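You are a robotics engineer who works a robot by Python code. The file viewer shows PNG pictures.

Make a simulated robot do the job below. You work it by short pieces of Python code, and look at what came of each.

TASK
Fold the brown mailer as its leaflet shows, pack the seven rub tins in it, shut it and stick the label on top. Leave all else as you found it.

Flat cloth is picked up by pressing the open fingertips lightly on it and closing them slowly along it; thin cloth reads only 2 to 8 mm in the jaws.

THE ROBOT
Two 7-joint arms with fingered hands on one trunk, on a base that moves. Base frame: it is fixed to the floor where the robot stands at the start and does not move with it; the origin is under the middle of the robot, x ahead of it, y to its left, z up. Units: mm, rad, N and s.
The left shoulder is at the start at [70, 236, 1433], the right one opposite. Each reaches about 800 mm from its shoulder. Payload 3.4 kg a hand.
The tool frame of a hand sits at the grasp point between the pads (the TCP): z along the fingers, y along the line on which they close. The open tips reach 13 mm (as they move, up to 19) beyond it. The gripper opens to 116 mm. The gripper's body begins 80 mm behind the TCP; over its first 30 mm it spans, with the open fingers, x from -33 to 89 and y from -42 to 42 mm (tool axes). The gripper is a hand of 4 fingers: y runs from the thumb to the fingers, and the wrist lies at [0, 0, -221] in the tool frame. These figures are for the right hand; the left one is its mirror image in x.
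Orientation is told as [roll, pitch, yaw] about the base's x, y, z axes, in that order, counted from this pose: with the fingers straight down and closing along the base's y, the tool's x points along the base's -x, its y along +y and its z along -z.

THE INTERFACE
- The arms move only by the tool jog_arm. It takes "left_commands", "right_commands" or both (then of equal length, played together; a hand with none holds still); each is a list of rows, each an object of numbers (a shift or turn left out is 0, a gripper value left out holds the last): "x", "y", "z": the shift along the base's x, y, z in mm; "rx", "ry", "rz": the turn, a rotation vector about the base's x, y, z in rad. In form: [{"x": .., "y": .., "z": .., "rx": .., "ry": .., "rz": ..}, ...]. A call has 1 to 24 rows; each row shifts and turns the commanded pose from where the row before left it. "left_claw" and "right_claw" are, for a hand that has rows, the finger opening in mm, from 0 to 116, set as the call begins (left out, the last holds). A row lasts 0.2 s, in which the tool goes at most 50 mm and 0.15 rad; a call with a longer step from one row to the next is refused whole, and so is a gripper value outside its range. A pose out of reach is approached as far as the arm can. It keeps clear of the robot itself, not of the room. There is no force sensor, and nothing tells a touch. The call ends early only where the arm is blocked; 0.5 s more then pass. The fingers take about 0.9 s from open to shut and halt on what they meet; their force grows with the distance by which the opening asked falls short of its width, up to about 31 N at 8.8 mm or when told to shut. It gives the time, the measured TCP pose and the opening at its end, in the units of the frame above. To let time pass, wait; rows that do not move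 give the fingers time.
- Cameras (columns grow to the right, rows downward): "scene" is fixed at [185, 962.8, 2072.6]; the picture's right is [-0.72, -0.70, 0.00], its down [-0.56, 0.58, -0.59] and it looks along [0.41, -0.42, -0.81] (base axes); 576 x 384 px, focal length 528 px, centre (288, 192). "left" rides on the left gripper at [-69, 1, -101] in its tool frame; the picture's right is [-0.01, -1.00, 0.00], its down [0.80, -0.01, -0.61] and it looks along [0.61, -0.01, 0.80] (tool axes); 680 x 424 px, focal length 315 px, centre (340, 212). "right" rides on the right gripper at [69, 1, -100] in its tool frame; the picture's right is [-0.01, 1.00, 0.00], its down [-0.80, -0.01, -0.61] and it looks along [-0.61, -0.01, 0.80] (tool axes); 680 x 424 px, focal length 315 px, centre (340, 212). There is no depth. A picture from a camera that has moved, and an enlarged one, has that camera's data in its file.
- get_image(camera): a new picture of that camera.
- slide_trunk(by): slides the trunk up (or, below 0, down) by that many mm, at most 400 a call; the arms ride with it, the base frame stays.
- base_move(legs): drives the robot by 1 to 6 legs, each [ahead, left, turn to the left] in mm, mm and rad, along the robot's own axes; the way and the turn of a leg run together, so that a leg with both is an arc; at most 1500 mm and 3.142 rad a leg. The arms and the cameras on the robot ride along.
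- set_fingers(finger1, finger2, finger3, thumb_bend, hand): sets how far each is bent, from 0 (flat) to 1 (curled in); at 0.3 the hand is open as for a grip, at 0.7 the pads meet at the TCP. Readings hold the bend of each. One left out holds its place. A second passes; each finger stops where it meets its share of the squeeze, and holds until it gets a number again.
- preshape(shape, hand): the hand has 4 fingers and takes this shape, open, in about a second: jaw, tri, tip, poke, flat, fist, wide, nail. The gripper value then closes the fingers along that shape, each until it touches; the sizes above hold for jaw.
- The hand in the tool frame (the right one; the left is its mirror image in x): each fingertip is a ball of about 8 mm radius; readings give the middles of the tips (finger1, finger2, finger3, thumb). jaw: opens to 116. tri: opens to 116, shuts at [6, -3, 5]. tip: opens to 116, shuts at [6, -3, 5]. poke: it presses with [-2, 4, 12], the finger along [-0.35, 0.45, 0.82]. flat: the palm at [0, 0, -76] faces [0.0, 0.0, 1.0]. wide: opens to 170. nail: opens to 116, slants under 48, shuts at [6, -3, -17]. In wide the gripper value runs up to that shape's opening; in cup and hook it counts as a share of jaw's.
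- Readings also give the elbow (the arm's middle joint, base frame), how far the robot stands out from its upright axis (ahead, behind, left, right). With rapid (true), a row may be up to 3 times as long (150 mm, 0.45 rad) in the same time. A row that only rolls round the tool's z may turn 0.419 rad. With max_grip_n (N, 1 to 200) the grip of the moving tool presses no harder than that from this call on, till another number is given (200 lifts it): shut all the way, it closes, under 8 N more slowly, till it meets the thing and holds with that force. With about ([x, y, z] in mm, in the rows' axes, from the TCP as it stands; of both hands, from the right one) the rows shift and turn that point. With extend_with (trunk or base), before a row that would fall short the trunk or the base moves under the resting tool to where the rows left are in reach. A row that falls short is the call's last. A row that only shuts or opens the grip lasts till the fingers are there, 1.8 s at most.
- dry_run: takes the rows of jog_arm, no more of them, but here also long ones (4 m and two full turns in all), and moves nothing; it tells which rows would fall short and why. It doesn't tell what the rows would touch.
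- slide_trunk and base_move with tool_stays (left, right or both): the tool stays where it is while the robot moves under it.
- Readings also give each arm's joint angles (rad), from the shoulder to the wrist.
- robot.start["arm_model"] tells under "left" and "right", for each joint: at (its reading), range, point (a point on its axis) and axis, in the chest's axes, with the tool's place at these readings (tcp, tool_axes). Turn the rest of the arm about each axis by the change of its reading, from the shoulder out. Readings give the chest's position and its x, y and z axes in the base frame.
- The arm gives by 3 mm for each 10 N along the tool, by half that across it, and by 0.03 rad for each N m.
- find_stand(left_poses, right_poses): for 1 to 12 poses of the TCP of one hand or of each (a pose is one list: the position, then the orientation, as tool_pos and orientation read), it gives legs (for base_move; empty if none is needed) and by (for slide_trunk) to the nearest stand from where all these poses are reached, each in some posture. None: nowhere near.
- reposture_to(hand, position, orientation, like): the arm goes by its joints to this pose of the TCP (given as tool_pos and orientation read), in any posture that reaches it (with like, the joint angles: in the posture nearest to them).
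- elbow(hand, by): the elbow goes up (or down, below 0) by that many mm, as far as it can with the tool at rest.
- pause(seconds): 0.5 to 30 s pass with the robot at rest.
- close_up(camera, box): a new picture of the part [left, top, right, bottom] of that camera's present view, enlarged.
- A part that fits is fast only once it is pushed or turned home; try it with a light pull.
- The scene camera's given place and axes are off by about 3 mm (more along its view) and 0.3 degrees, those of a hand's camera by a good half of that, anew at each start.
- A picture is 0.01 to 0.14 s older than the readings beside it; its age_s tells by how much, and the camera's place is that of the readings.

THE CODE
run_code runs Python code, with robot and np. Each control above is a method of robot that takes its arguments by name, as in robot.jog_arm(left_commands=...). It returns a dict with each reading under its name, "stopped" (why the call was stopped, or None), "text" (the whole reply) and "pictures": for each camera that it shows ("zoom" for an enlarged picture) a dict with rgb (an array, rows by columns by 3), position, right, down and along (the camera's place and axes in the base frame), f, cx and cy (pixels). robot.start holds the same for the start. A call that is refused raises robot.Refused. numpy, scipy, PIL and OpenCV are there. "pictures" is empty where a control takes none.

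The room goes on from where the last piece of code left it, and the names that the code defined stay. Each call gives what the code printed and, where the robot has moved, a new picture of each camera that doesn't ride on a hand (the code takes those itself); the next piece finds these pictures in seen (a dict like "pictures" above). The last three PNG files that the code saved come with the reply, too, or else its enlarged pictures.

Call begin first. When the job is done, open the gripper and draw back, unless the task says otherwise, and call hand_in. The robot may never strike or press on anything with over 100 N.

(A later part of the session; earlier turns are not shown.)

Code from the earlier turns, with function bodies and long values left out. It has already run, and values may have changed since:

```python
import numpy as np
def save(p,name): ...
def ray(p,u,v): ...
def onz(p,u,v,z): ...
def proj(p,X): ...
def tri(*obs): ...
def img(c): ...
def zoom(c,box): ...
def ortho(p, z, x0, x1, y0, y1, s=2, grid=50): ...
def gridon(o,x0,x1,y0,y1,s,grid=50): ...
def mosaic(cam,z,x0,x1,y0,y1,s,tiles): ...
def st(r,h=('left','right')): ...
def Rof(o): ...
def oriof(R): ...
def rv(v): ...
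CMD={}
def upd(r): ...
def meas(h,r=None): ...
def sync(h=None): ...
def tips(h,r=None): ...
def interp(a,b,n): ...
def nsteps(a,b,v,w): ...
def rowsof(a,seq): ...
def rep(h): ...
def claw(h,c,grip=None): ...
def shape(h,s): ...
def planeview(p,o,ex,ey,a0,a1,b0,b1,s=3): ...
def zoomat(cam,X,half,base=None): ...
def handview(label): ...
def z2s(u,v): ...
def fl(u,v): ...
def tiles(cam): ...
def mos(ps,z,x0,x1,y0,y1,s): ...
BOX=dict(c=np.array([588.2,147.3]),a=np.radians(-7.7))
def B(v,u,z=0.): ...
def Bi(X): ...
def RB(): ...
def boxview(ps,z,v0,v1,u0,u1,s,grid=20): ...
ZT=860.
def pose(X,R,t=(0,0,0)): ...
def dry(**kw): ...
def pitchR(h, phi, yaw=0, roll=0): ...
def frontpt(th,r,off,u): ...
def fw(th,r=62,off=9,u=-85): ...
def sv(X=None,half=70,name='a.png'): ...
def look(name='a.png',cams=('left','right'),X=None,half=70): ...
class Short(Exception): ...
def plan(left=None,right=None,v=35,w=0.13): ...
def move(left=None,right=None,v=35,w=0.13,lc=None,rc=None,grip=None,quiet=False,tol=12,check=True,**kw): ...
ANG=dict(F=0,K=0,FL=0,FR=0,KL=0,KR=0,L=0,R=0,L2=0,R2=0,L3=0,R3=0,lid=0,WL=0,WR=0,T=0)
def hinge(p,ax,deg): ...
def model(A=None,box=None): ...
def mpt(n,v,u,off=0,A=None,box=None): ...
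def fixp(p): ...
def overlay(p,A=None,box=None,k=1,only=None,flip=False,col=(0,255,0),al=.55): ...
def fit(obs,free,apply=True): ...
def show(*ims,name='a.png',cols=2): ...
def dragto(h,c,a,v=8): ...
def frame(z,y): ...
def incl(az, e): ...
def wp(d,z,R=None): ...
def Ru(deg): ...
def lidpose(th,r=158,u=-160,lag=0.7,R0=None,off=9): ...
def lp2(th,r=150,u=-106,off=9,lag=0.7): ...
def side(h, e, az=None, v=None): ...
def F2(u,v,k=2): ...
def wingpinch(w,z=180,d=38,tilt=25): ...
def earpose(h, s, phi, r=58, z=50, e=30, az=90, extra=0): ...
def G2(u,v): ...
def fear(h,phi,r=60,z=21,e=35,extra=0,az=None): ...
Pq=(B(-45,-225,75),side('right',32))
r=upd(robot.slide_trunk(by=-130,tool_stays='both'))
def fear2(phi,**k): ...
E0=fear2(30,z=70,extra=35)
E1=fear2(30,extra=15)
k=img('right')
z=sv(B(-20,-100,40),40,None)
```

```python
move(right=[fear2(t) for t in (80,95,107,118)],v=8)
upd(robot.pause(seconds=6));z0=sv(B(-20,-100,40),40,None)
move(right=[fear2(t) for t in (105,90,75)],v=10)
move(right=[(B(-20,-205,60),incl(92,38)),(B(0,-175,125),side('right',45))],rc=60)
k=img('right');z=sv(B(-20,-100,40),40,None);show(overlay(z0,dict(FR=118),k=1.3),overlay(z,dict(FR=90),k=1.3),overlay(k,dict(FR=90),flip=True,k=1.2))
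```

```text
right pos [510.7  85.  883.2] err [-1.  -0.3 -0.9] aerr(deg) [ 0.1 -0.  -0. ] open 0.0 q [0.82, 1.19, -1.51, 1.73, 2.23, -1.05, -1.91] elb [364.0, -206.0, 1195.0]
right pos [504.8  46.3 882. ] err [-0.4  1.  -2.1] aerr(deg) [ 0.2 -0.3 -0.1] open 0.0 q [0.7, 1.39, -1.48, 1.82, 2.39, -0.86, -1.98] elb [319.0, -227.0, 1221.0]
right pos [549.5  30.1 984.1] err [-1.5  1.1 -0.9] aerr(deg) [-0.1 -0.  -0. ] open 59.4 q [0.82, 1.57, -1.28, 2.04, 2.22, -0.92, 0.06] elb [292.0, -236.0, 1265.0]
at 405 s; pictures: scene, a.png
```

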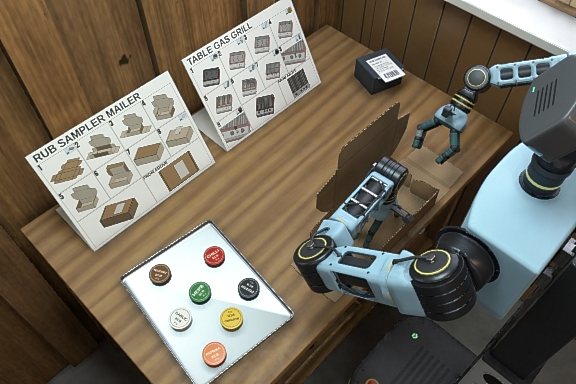

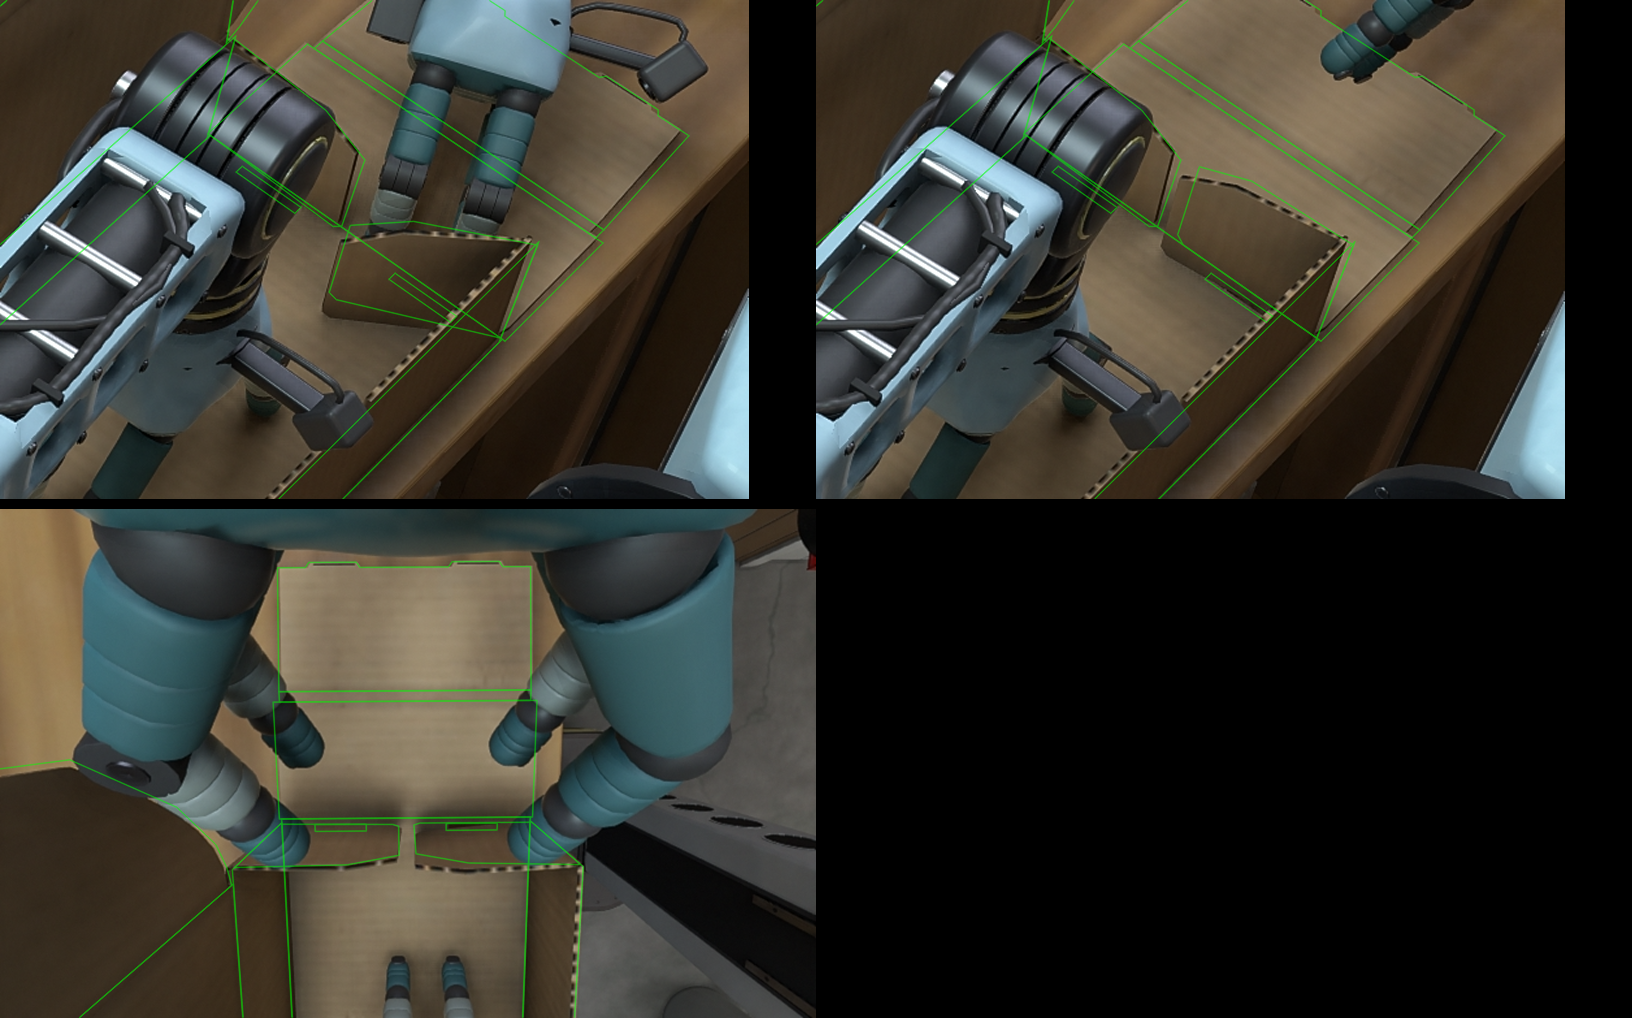

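```python
ANG.update(FR=96,KR=93,F=91)
p,R=CMD['left'];move(left=[(p+[0,0,110],R),(B(-10,200,130),pitchR('left',0,0,-15))])
move(right=[(B(-10,-120,125),pitchR('right',0,0,10)),(B(-5,-30,115),pitchR('right',0))],rc=116)
move(right=(B(0,-35,35),None))
k0=img('right')
move(right=(B(0,-53,35),None),v=4)
k1=img('right')
move(right=(B(-5,-25,30),None),v=10);move(right=(B(-5,-25,8),None),v=6)
move(left=(B(20,240,140),side('left',42)),lc=50)
k=img('left');z=sv(B(-20,-100,40),40,None)
show(overlay(k0,flip=True),overlay(k1,dict(FR=88,KR=88),flip=True),overlay(k,flip=True),overlay(z,dict(FR=90,KR=90)))
```

```text
left pos [543.2 404.  992.3] err [-1.  -0.1  2.3] aerr(deg) [ 0.1 -0.2  0.2] open 115.6 q [0.88, 1.04, -1.12, 2.31, 1.31, -1.43, -0.4] elb [402.0, 730.0, 1184.0]
right pos [547.1 174.8 975.3] err [-0.1  0.8  0.3] aerr(deg) [ 0.1 -0.2  0.1] open 115.4 q [1.16, 0.72, -1.45, 2.17, 1.22, -1.61, -0.14] elb [474.0, -120.0, 1195.0]
right pos [553.2 169.6 894.5] err [ 1.   0.6 -0.5] aerr(deg) [ 0.2 -0.2  0.2] open 115.4 q [1.03, 0.71, -1.56, 2.04, 1.05, -1.46, -0.21] elb [463.0, -123.0, 1164.0]
right pos [553.4 151.8 895. ] err [1.4 0.8 0. ] aerr(deg) [ 0.3 -0.2  0.2] open 115.4 q [1.03, 0.77, -1.55, 2.07, 1.05, -1.44, -0.24] elb [454.0, -134.0, 1167.0]
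right pos [547.6 179.7 889.8] err [ 0.3  0.7 -0.2] aerr(deg) [ 0.1 -0.2  0.2] open 115.4 q [1.02, 0.67, -1.56, 2.03, 1.03, -1.47, -0.18] elb [465.0, -111.0, 1159.0]
right pos [547.  179.9 874.1] err [-0.3  0.9  6.1] aerr(deg) [-0.  -0.4  0.2] open 115.6 q [0.99, 0.66, -1.58, 1.99, 0.99, -1.43, -0.19] elb [464.0, -115.0, 1153.0]
left pos [ 573.3  442.2 1000.7] err [-1.3 -1.6  0.7] aerr(deg) [ 0.1 -0.   0.2] open 49.7 q [0.62, 1.37, -0.98, 2.07, 2.06, -0.93, 0.32] elb [330.0, 771.0, 1224.0]
at 420 s; pictures: scene, a.png
```

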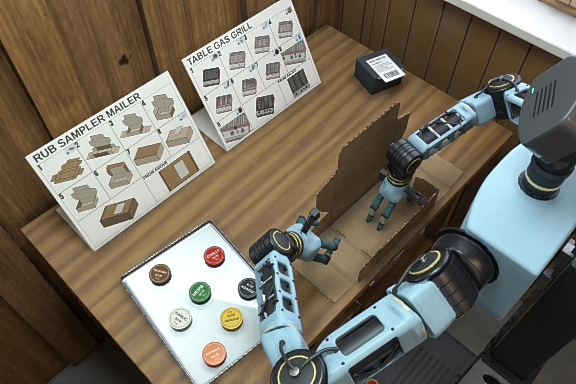

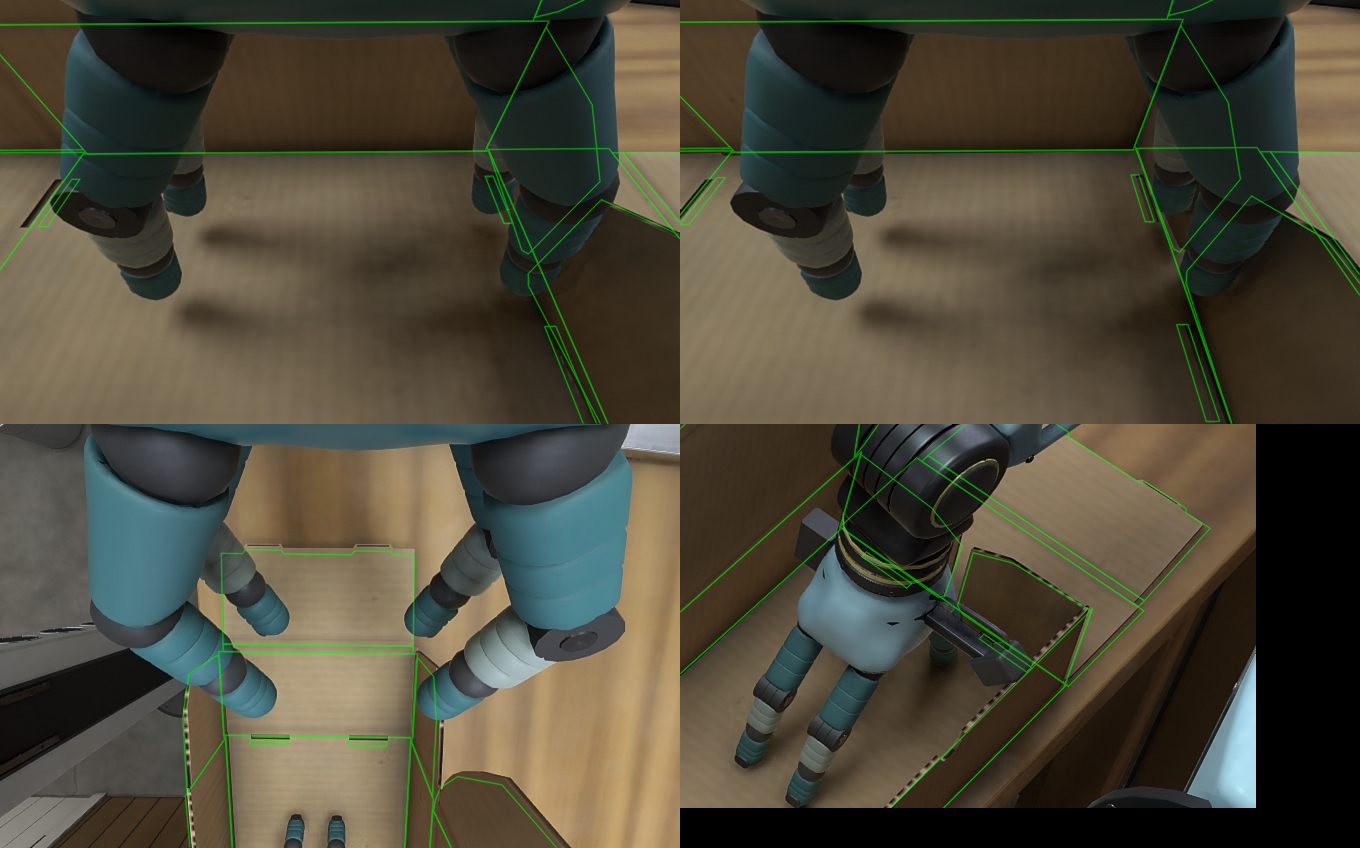

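```python
HV,HU,EU,WH=82.,130.4,127.9,75.6
def model(A=None,box=None):
    A=dict(ANG,**(A or {}));box=box or BOX
    T0=np.eye(4);T0[:3,:3]=rv([0,0,box['a']]);T0[:3,3]=[box['c'][0],box['c'][1],ZT+1]
    P={};T={};TOP=HV+WH
    T['base']=T0;P['base']=[(-HV,-HU),(-HV,HU),(HV,HU),(HV,-HU)]
    for n,s in (('F',-1),('K',1)):
        T[n]=T0@hinge([s*HV,0,0],[0,-s,0],A[n]);P[n]=[(s*HV,-EU),(s*TOP,-EU),(s*TOP,EU),(s*HV,EU)]
        for m,t in (('L',1),('R',-1)):
            T[n+m]=T[n]@hinge([0,t*EU,0],[t,0,0],A[n+m])
            P[n+m]=[(s*a,t*b) for a,b in [(85.5,EU),(85.5,201),(89.5,204.8),(139.7,204.8),(152,180),(155,EU)]]
    for m,t in (('L',1),('R',-1)):
        T[m]=T0@hinge([0,t*HU,0],[t,0,0],A[m]);P[m]=[(-83.5,t*HU),(-83.5,t*206.3),(83.5,t*206.3),(83.5,t*HU)]
        T[m+'2']=T[m]@hinge([0,t*206.3,0],[t,0,0],A[m+'2']);P[m+'2']=[(-79.5,t*206.3),(-79.5,t*212.7),(79.5,t*212.7),(79.5,t*206.3)]
        T[m+'3']=T[m+'2']@hinge([0,t*212.7,0],[t,0,0],A[m+'3'])
        P[m+'3']=[(a,t*b) for a,b in [(-79.5,212.7),(-76.5,286.2),(-59.5,286.2),(-57.5,289.2),(-29,289.2),(-27,286.2),(27,286.2),(29,289.2),(57.5,289.2),(59.5,286.2),(76.5,286.2),(79.5,212.7)]]
        for k,s in (('a',-1),('b',1)):
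            T['s'+m+k]=T0;P['s'+m+k]=[(s*26.5,t*121.8),(s*26.5,t*126.4),(s*60.2,t*126.4),(s*60.2,t*121.8)]
    T['lid']=T['K']@hinge([TOP,0,0],[0,-1,0],A['lid']);P['lid']=[(TOP,-120.3),(317,-120.3),(317,120.3),(TOP,120.3)]
    for m,t in (('L',1),('R',-1)):
        T['W'+m]=T['lid']@hinge([0,t*120.3,0],[t,0,0],A['W'+m])
        P['W'+m]=[(a,t*b) for a,b in [(159,120.3),(161,130),(167,143),(188,164.5),(226.5,186),(287,186),(310,120.3)]]
    T['T']=T['lid']@hinge([317,0,0],[0,-1,0],A['T']);P['T']=[(317,-116.5),(369,-116.5),(382,-111),(387,-98),(387,98),(382,111),(369,116.5),(317,116.5)]
    return {n:(np.array([[a,b,0,1] for a,b in P[n]])@T[n].T)[:,:3] for n in P},T
ANG.update(FR=90,KR=90,F=90.5,K=91)
def H2(u,v): return F2(u,v-424,1)
fit([(k,H2(270,738),'sLa',(-43.4,124.1)),(k,H2(368,738),'sLb',(43.4,124.1)),(k,H2(414,549),'L3',(76.5,286.2)),(z,(1203-680,522-424),'R3',(-76.5,-286.2)),(z,(1137-680,606-424),'R',(-83.5,-206.3))],['x','y','a'])
z=sv(B(0,0,40),70,None)
show(overlay(z,k=2),overlay(k,flip=True,k=1.7),cols=1)
```

```text
{'x': np.float64(554.8), 'y': np.float64(206.3), 'a': np.float64(0.1)} res mm [-0.5  0.  -0.1 -0.3  0.6 -0.6 -0.8  1.   0.2 -0. ]
at 420 s; pictures: a.png
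```

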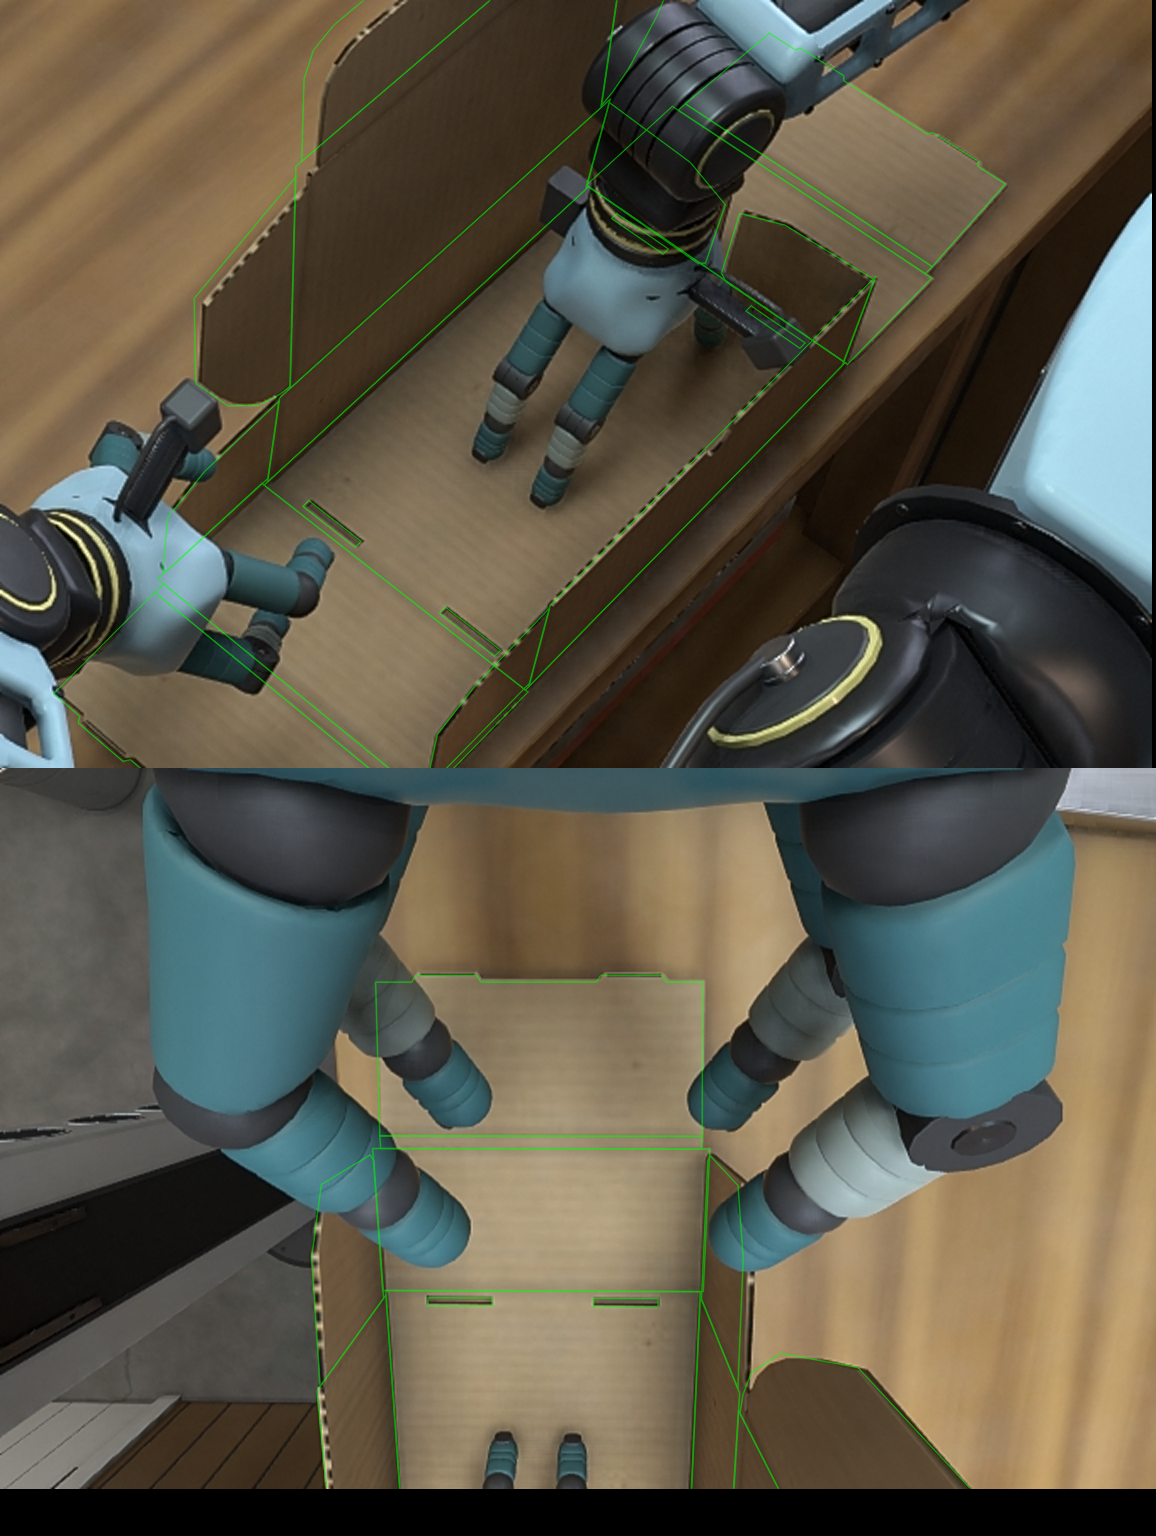

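```python
ANG.update(K=89.5,lid=-1.5)
def hook(phi,r=57,z=50,e=30,extra=0):
    f=np.radians(phi);off=9+extra
    v=HV-r*np.sin(f)+off*np.cos(f);u=EU+r*np.cos(f)+off*np.sin(f)
    return pose(B(v,u,z),side('left',e),(-19,33,5))
move(left=[hook(0,r=125,z=75,extra=12),hook(0,r=50,extra=12)],v=25)
move(left=[hook(0,r=50),hook(20,r=52),hook(40,r=55)],v=8)
k1=img('left')
show(overlay(k1,dict(KL=40),flip=True,k=1.3))
```

```text
left pos [623.6 397.  896.6] err [-0.9 -1.1  0.6] aerr(deg) [0.  0.1 0.1] open 49.7 q [0.54, 0.94, -1.05, 1.55, 2.19, -0.92, -0.08] elb [374.0, 715.0, 1131.0]
left pos [573.7 395.3 896.4] err [-1.4 -0.7  0.4] aerr(deg) [0.  0.1 0.3] open 49.8 q [0.42, 1.07, -1.04, 1.75, 2.19, -0.8, -0.08] elb [344.0, 735.0, 1148.0]
at 424 s; pictures: scene, a.png
```

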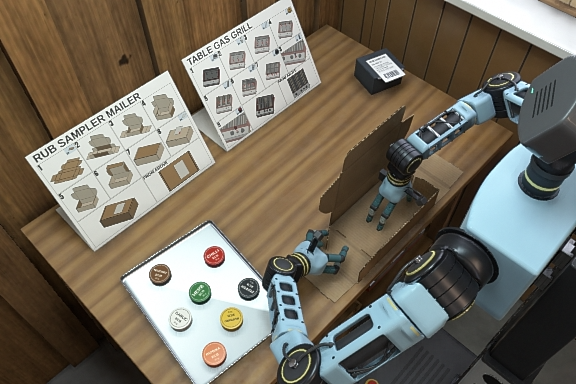

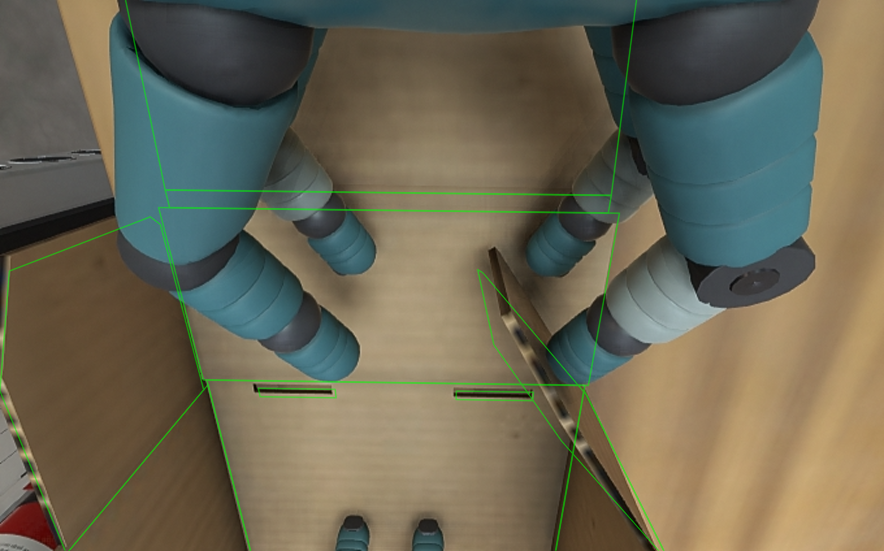

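```python
move(left=[hook(t) for t in (55,70)],v=8)
k1=img('left')
move(left=[hook(t) for t in (85,100,110,119)],v=8)
upd(robot.pause(seconds=6));k2=img('left')
move(left=[hook(t) for t in (105,90,75)],v=10)
move(left=(B(-5,215,90),side('left',35)))
k=img('left')
show(overlay(k1,dict(KL=70),flip=True),overlay(k2,dict(KL=119),flip=True),overlay(k,dict(KL=90),flip=True),overlay(sv(B(20,80,40),45,None),dict(KL=90)))
```

```text
left pos [552.2 375.3 896.9] err [-0.9 -0.7  0.9] aerr(deg) [0.  0.1 0.3] open 49.2 q [0.39, 1.09, -1.07, 1.85, 2.14, -0.72, -0.03] elb [339.0, 743.0, 1145.0]
left pos [548.3 327.6 897.8] err [-1.1 -0.7  1.8] aerr(deg) [-0.1 -0.   0.2] open 49.6 q [0.47, 1.0, -1.18, 1.88, 2.01, -0.63, 0.12] elb [355.0, 724.0, 1132.0]
left pos [550.3 370.2 897.4] err [-0.5 -1.3  1.4] aerr(deg) [0.  0.1 0.2] open 49.6 q [0.41, 1.08, -1.09, 1.86, 2.14, -0.7, -0.02] elb [340.0, 736.0, 1143.0]
left pos [548.9 419.8 951.9] err [-0.6 -1.5  1.9] aerr(deg) [0.1 0.4 0.1] open 49.6 q [0.46, 1.32, -1.03, 2.03, 2.16, -0.77, 0.09] elb [326.0, 768.0, 1201.0]
at 438 s; pictures: scene, a.png
```

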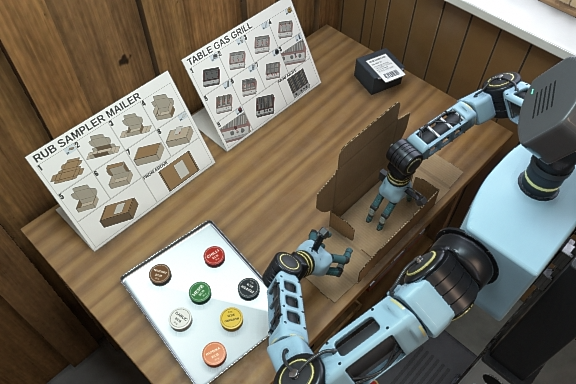

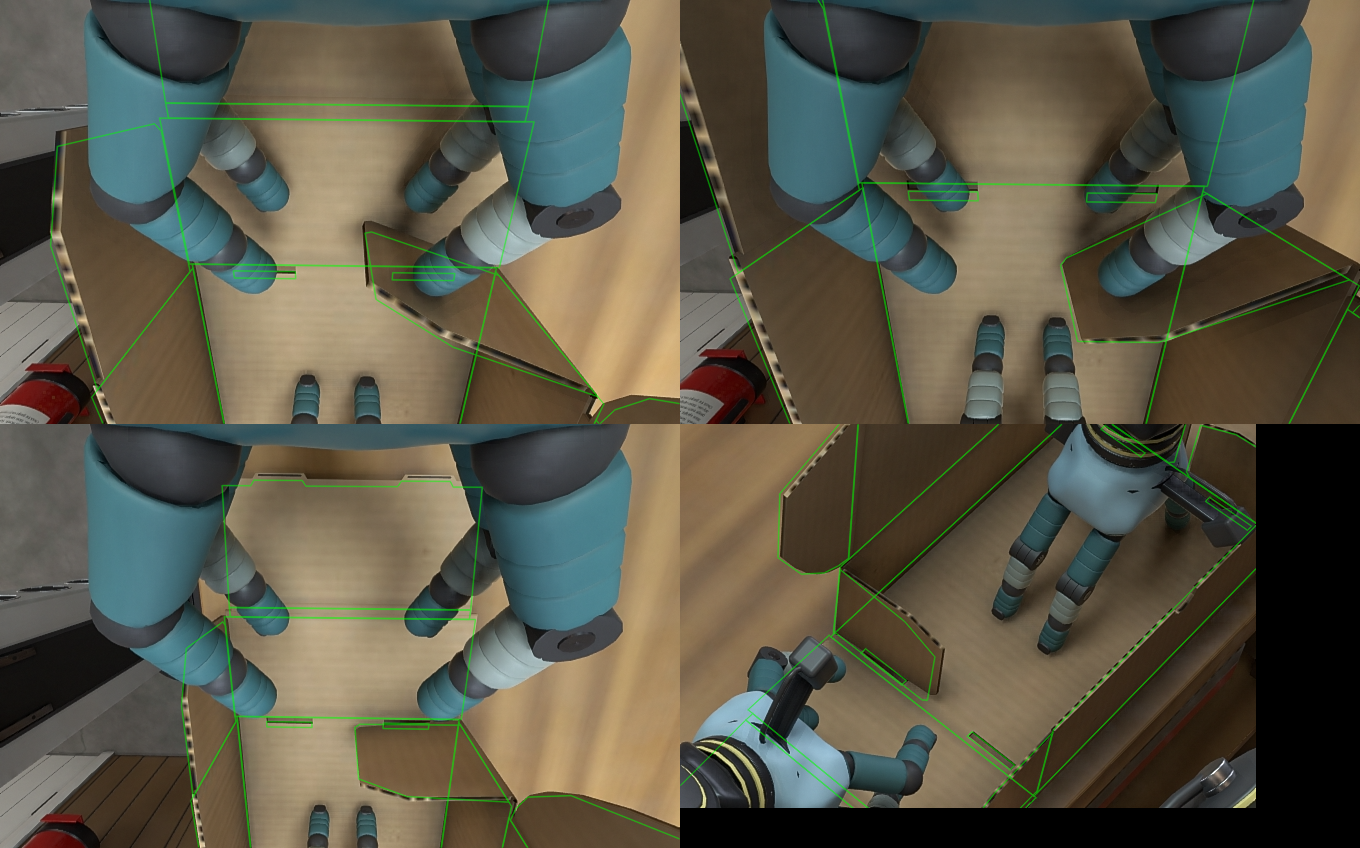

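```python
ANG['KL']=95
def fearL(phi,r=60,z=21,e=38,extra=0):
    f=np.radians(phi);off=12+extra
    R=incl(-np.interp(phi,[0,30,90,120],[75,82,102,114]),e)
    v=-(HV-r*np.sin(f)+off*np.cos(f));u=(EU+r*np.cos(f)+off*np.sin(f))
    return pose(B(v,u,z),R,(19,0,5))
M0=(B(-60,250,100),incl(-85,42))
E0=fearL(0,z=90,extra=25,r=85);E1=fearL(0,extra=15)
dry(left=[M0,E0,E1]+[fearL(t) for t in (0,30,60,90,105,116)])
```

```text
left hand would fall short: row 2 (row 2: joint 4 at its end (1 is at the shoulder); short by 12.0 mm and 0.017 rad; another posture of the arm reaches the last pose; with extend_with the robot looks for a place from which the rows are in reach)
left fingertips at the last pose, as now bent (base frame): [[488.0, 313.0, 908.0], [524.0, 299.0, 908.0], [539.0, 337.0, 856.0], [505.0, 351.0, 856.0]]
at 438 s; pictures: scene
```

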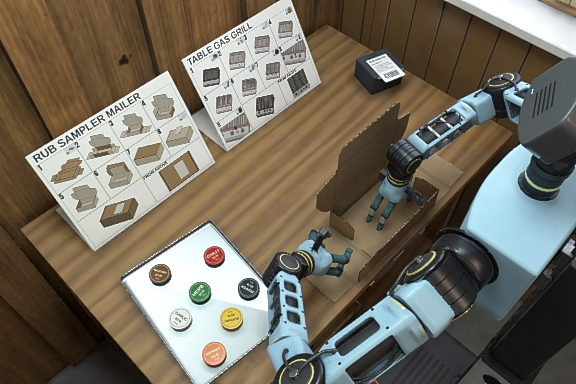

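```python
M0=(B(-40,245,70),incl(-85,40))
E0=fearL(0,z=40,extra=20,r=112);E1=fearL(0,extra=12)
dry(left=[M0,E0,E1]+[fearL(t) for t in (0,30,60,90,105,116)])
claw('left',0)
move(left=[M0,E0,E1],v=25)
move(left=[fearL(t) for t in (0,15,30,40)],v=6)
k=img('left');z=sv(B(-20,100,40),45,None);show(overlay(k,dict(FL=40),flip=True,k=1.2),overlay(z,dict(FL=40),k=1.3))
```

```text
every row is in reach
left fingertips at the last pose, as now bent (base frame): [[488.0, 313.0, 908.0], [524.0, 299.0, 908.0], [539.0, 337.0, 856.0], [505.0, 351.0, 856.0]]
left pos [429.5 391.5 884.3] err [ 0.3 -1.4  0.2] aerr(deg) [0.  0.1 0.1] open 0.0 q [0.38, 1.43, -1.52, 2.31, 1.3, -0.07, -0.81] elb [294.0, 776.0, 1216.0]
left pos [481.7 389.1 886.3] err [-1.  -1.1  2.2] aerr(deg) [0.3 0.1 0.2] open 0.0 q [0.5, 1.31, -1.4, 2.14, 1.91, -0.4, -1.37] elb [320.0, 768.0, 1195.0]
at 447 s; pictures: scene, a.png
```

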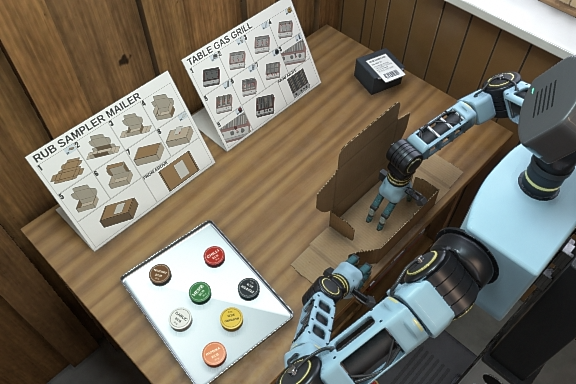

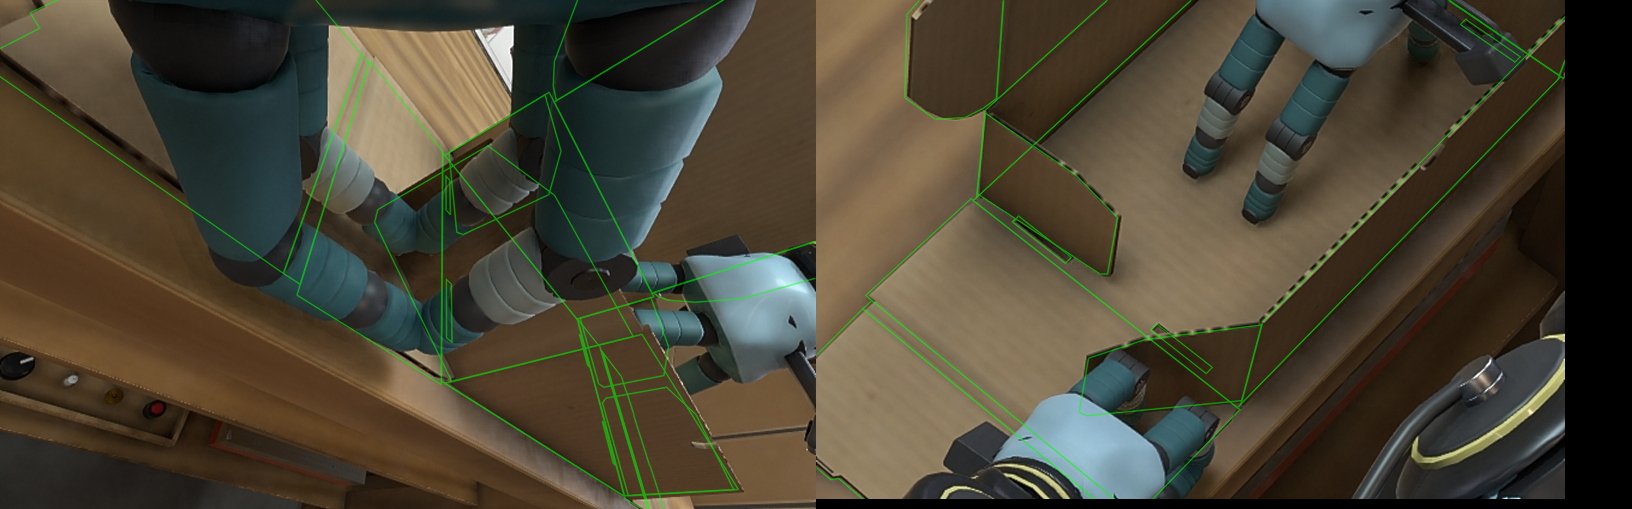

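```python
move(left=[fearL(t) for t in (55,70,85,100,108,115)],v=8)
upd(robot.pause(seconds=6))
move(left=[fearL(t) for t in (105,90,75)],v=10)
move(left=[(B(-20,205,60),incl(-92,38)),(B(0,175,125),side('left',45))],lc=60)
k=img('left');z=sv(B(0,100,40),45,None);show(overlay(k,dict(FL=90,KL=90),flip=True,k=1.7),overlay(z,dict(FL=90,KL=90),k=2),cols=1)
```

```text
left pos [517.1 330.2 884.8] err [ 1.2 -0.2  0.7] aerr(deg) [ 0.1 -0.1 -0.2] open 0.0 q [0.74, 0.91, -1.39, 1.8, 1.94, -0.91, -1.51] elb [402.0, 706.0, 1141.0]
left pos [509.1 367.3 886.5] err [ 0.1 -0.2  2.4] aerr(deg) [-0.  -0.1  0.1] open 0.0 q [0.61, 1.13, -1.36, 1.98, 1.94, -0.66, -1.44] elb [354.0, 743.0, 1166.0]
left pos [553.  380.1 986. ] err [-1.6 -1.2  1. ] aerr(deg) [ 0.1  0.3 -0.1] open 60.0 q [0.93, 1.26, -1.36, 2.19, 1.8, -0.78, 0.63] elb [362.0, 760.0, 1218.0]
at 461 s; pictures: scene, a.png
```

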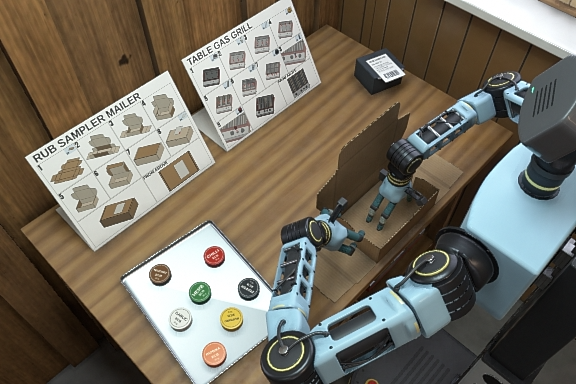

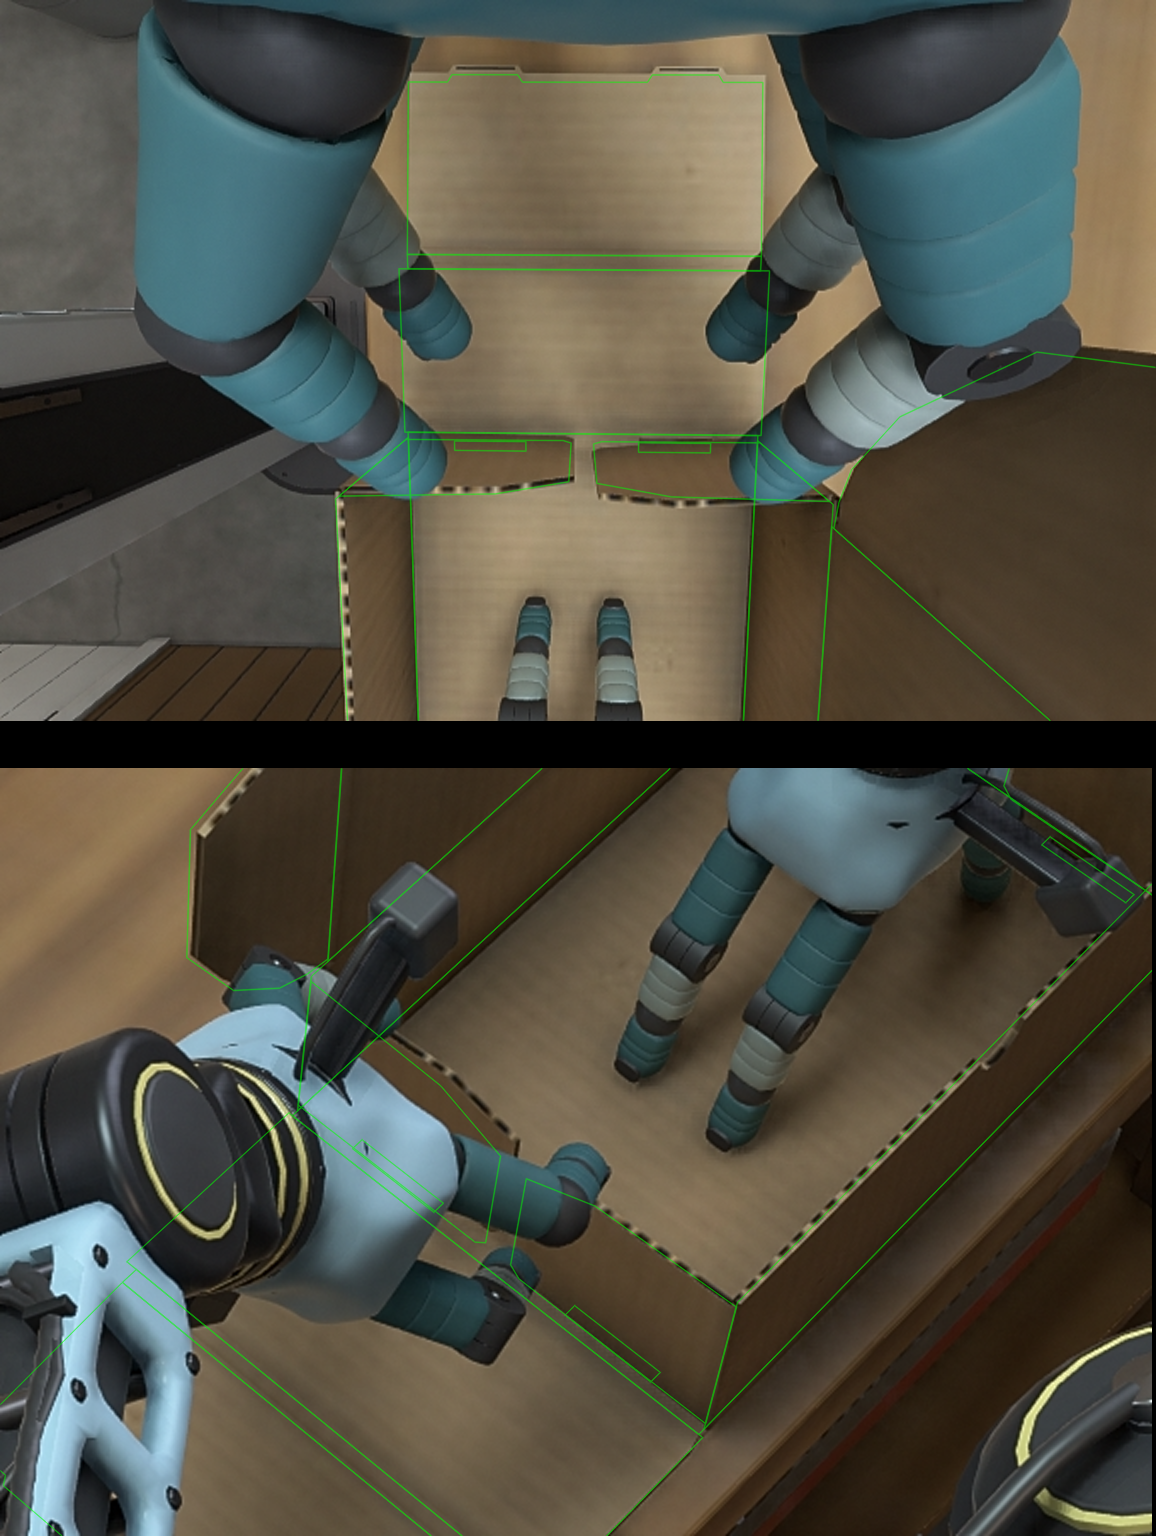

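```python
TT=(0,-38,5.5)
RW=incl(-90,32)
move(left=[(B(-10,260,110),side('left',40)),pose(B(-40,318,45),RW,TT)])
p,R=CMD['right'];move(right=(B(0,-20,35),None),quiet=True)
move(right=(B(0,40,35),None),quiet=True);move(right=(B(0,55,35),None),v=4)
move(right=[(B(0,25,40),None),(B(-10,25,115),None)])
Rp=frame([0,0,-1],[1,0,0])
move(right=[(B(-82,45,112),Rp)],rc=50)
k=img('right');z=sv(B(0,100,40),45,None);show(overlay(k,dict(FL=90,KL=90),flip=True,k=1.2),overlay(z,dict(FL=90,KL=90),k=1.4))
```

```text
left pos [514.  509.7 940.5] err [-0.4  0.9  0.4] aerr(deg) [-0.   0.2  0.1] open 59.9 q [0.59, 1.54, -1.32, 1.92, 2.6, -0.87, -2.01] elb [293.0, 781.0, 1256.0]
right pos [555.9 260.9 894.5] err [ 1.2 -0.4 -0.5] aerr(deg) [ 0.1 -0.2  0.2] open 115.9 q [1.04, 0.38, -1.56, 1.83, 1.04, -1.52, -0.1] elb [498.0, -38.0, 1144.0]
right pos [544.7 232.9 974.7] err [-0.1  1.6 -0.3] aerr(deg) [ 0.3 -0.3  0.2] open 115.9 q [1.15, 0.51, -1.46, 2.07, 1.19, -1.66, -0.05] elb [499.0, -73.0, 1181.0]
right pos [474.7 251.1 971.7] err [ 2.  -0.1 -0.3] aerr(deg) [-0.5 -0.1 -0. ] open 49.8 q [1.02, 0.42, -1.45, 2.22, 1.09, -1.78, 1.72] elb [494.0, -51.0, 1143.0]
at 473 s; pictures: scene, a.png
```

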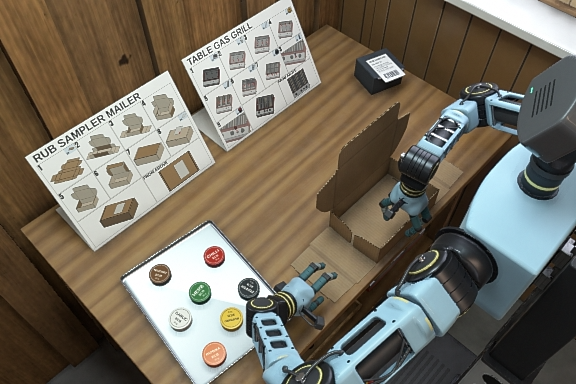

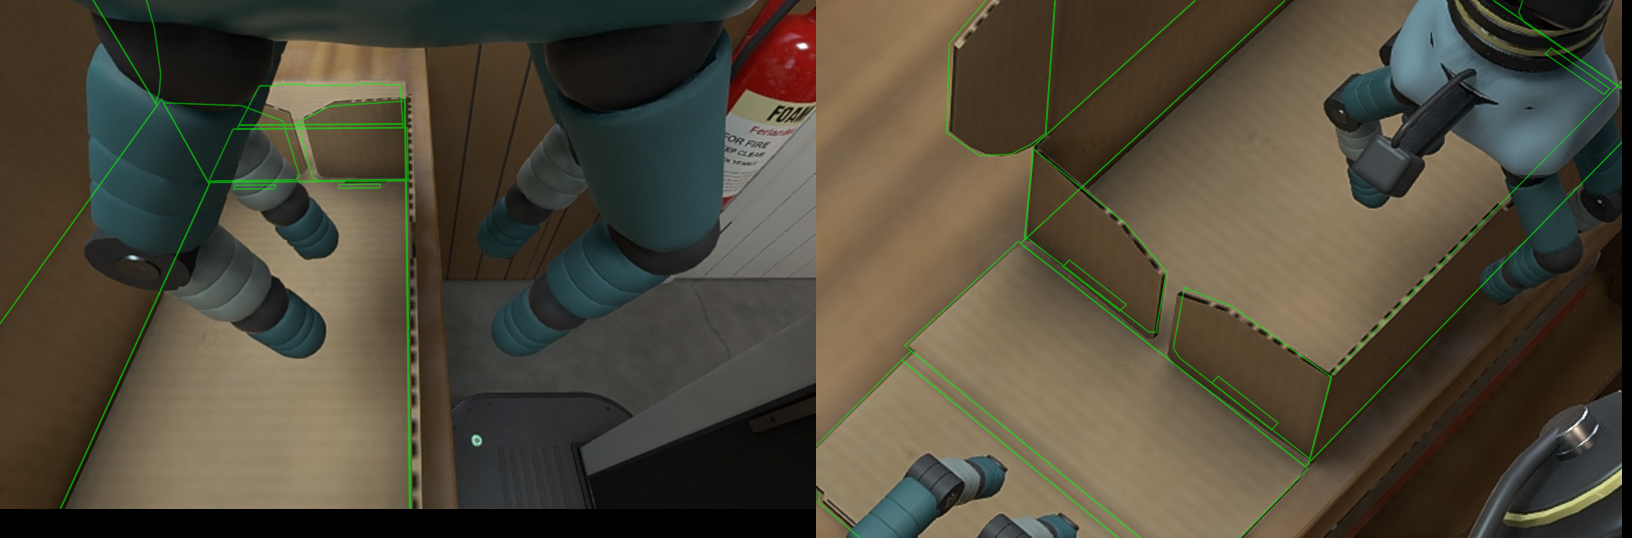

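```python
ANG.update(FL=88.5,KL=90)
move(right=(B(-83,45,45),Rp),v=20)
claw('right',0,grip=20)
# pivot about the back edge
def tiltpt(a): 
    a=np.radians(a);d=165;h=39.5
    return B(82-d*np.cos(a)+h*np.sin(a),45,5.5+d*np.sin(a)+h*np.cos(a))
move(right=[(tiltpt(a),None) for a in (5,10,16)],v=10)
move(left=pose(B(-42,305,11),RW,TT),v=12)
k=img('left');z=sv(B(0,150,40),60,None);show(overlay(k,flip=True,k=1.2),overlay(z,k=1.4))
```

```text
right pos [473.1 250.3 904.6] err [ 1.4 -0.9 -0.4] aerr(deg) [-0.5 -0.1  0.1] open 49.8 q [0.94, 0.44, -1.58, 2.12, 0.93, -1.64, 1.66] elb [475.0, -52.0, 1127.0]
right pos [490.9 251.9 947.9] err [ 1.9  0.7 -1.1] aerr(deg) [-0.4 -0.   0.1] open 1.9 q [1.0, 0.43, -1.48, 2.15, 1.05, -1.72, 1.65] elb [486.0, -52.0, 1140.0]
left pos [511.7 495.3 906.6] err [-0.7 -0.5  0.5] aerr(deg) [-0.   0.3  0.2] open 59.9 q [0.55, 1.45, -1.35, 1.87, 2.58, -0.82, -2.05] elb [306.0, 776.0, 1231.0]
at 481 s; pictures: scene, a.png
```

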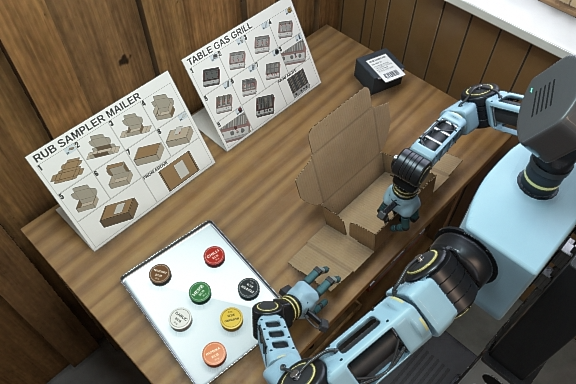

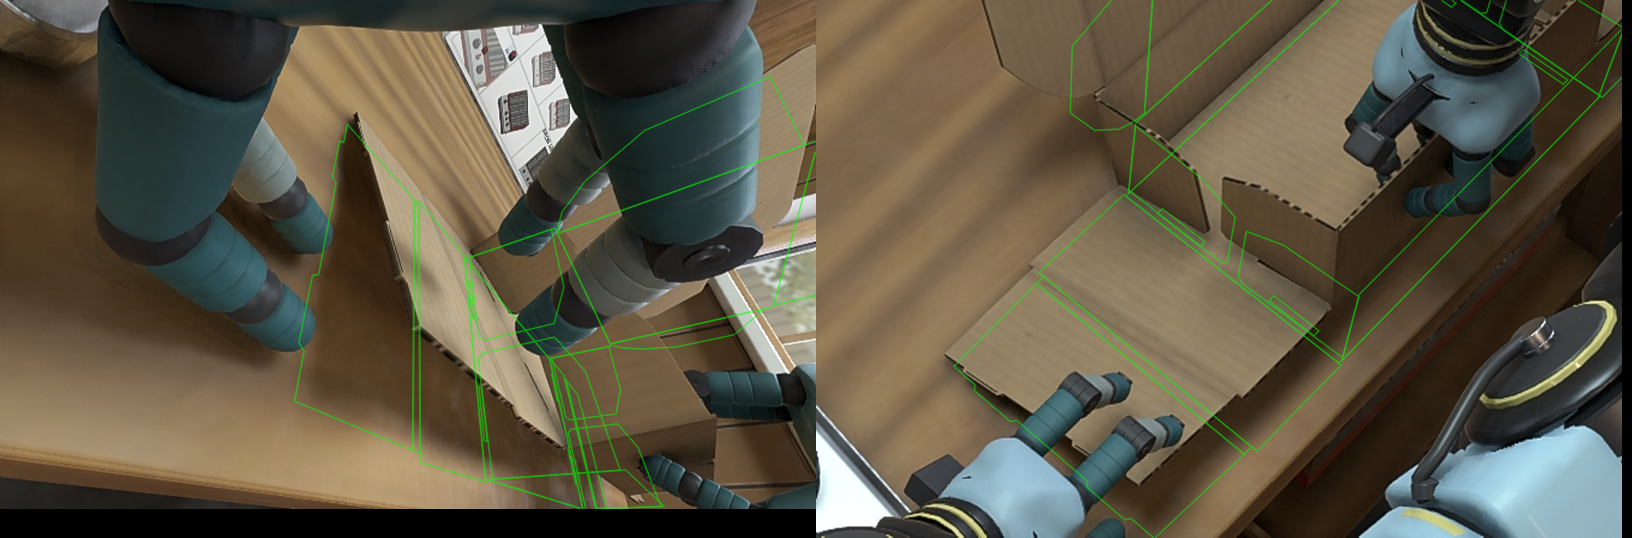

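```python
move(left=pose(B(-38,258,11),RW,TT),v=12)
move(right=[(tiltpt(a),None) for a in (10,5,0.3)],v=8)
claw('right',50,grip=200)
move(right=[(B(-83,45,110),None),(B(-10,-10,115),pitchR('right',0))])
claw('right',116)
move(right=(B(-5,-28,28),None));move(right=(B(-5,-28,8),None),v=6)
k=img('left');z=sv(B(0,100,40),60,None);show(overlay(k,dict(L=7),flip=True,k=1.7),overlay(z,dict(L=7),k=2),cols=1)
```

```text
left pos [516.  448.9 907.8] err [-0.5  0.1  1.7] aerr(deg) [0.  0.2 0.1] open 59.9 q [0.56, 1.38, -1.35, 1.94, 2.46, -0.71, -1.9] elb [316.0, 773.0, 1217.0]
right pos [473.2 249.9 905.2] err [ 1.3 -1.3 -0.7] aerr(deg) [-0.4 -0.2 -0. ] open 2.1 q [0.93, 0.44, -1.57, 2.12, 0.93, -1.64, 1.66] elb [477.0, -55.0, 1123.0]
right pos [546.4 196.2 975.1] err [ 1.6 -0.1  0.1] aerr(deg) [0.2 0.  0.3] open 48.9 q [1.24, 0.64, -1.53, 2.14, 1.26, -1.57, -0.09] elb [488.0, -107.0, 1207.0]
right pos [551.4 177.1 887.3] err [ 1.6 -1.2 -0.7] aerr(deg) [0.1 0.  0.2] open 115.2 q [1.12, 0.67, -1.67, 2.02, 1.08, -1.39, -0.17] elb [474.0, -112.0, 1176.0]
right pos [551.2 177.7 874.5] err [ 1.4 -0.6  6.5] aerr(deg) [ 0.1 -0.2  0.1] open 115.2 q [1.09, 0.66, -1.68, 1.98, 1.05, -1.36, -0.18] elb [474.0, -110.0, 1172.0]
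at 492 s; pictures: scene, a.png
```

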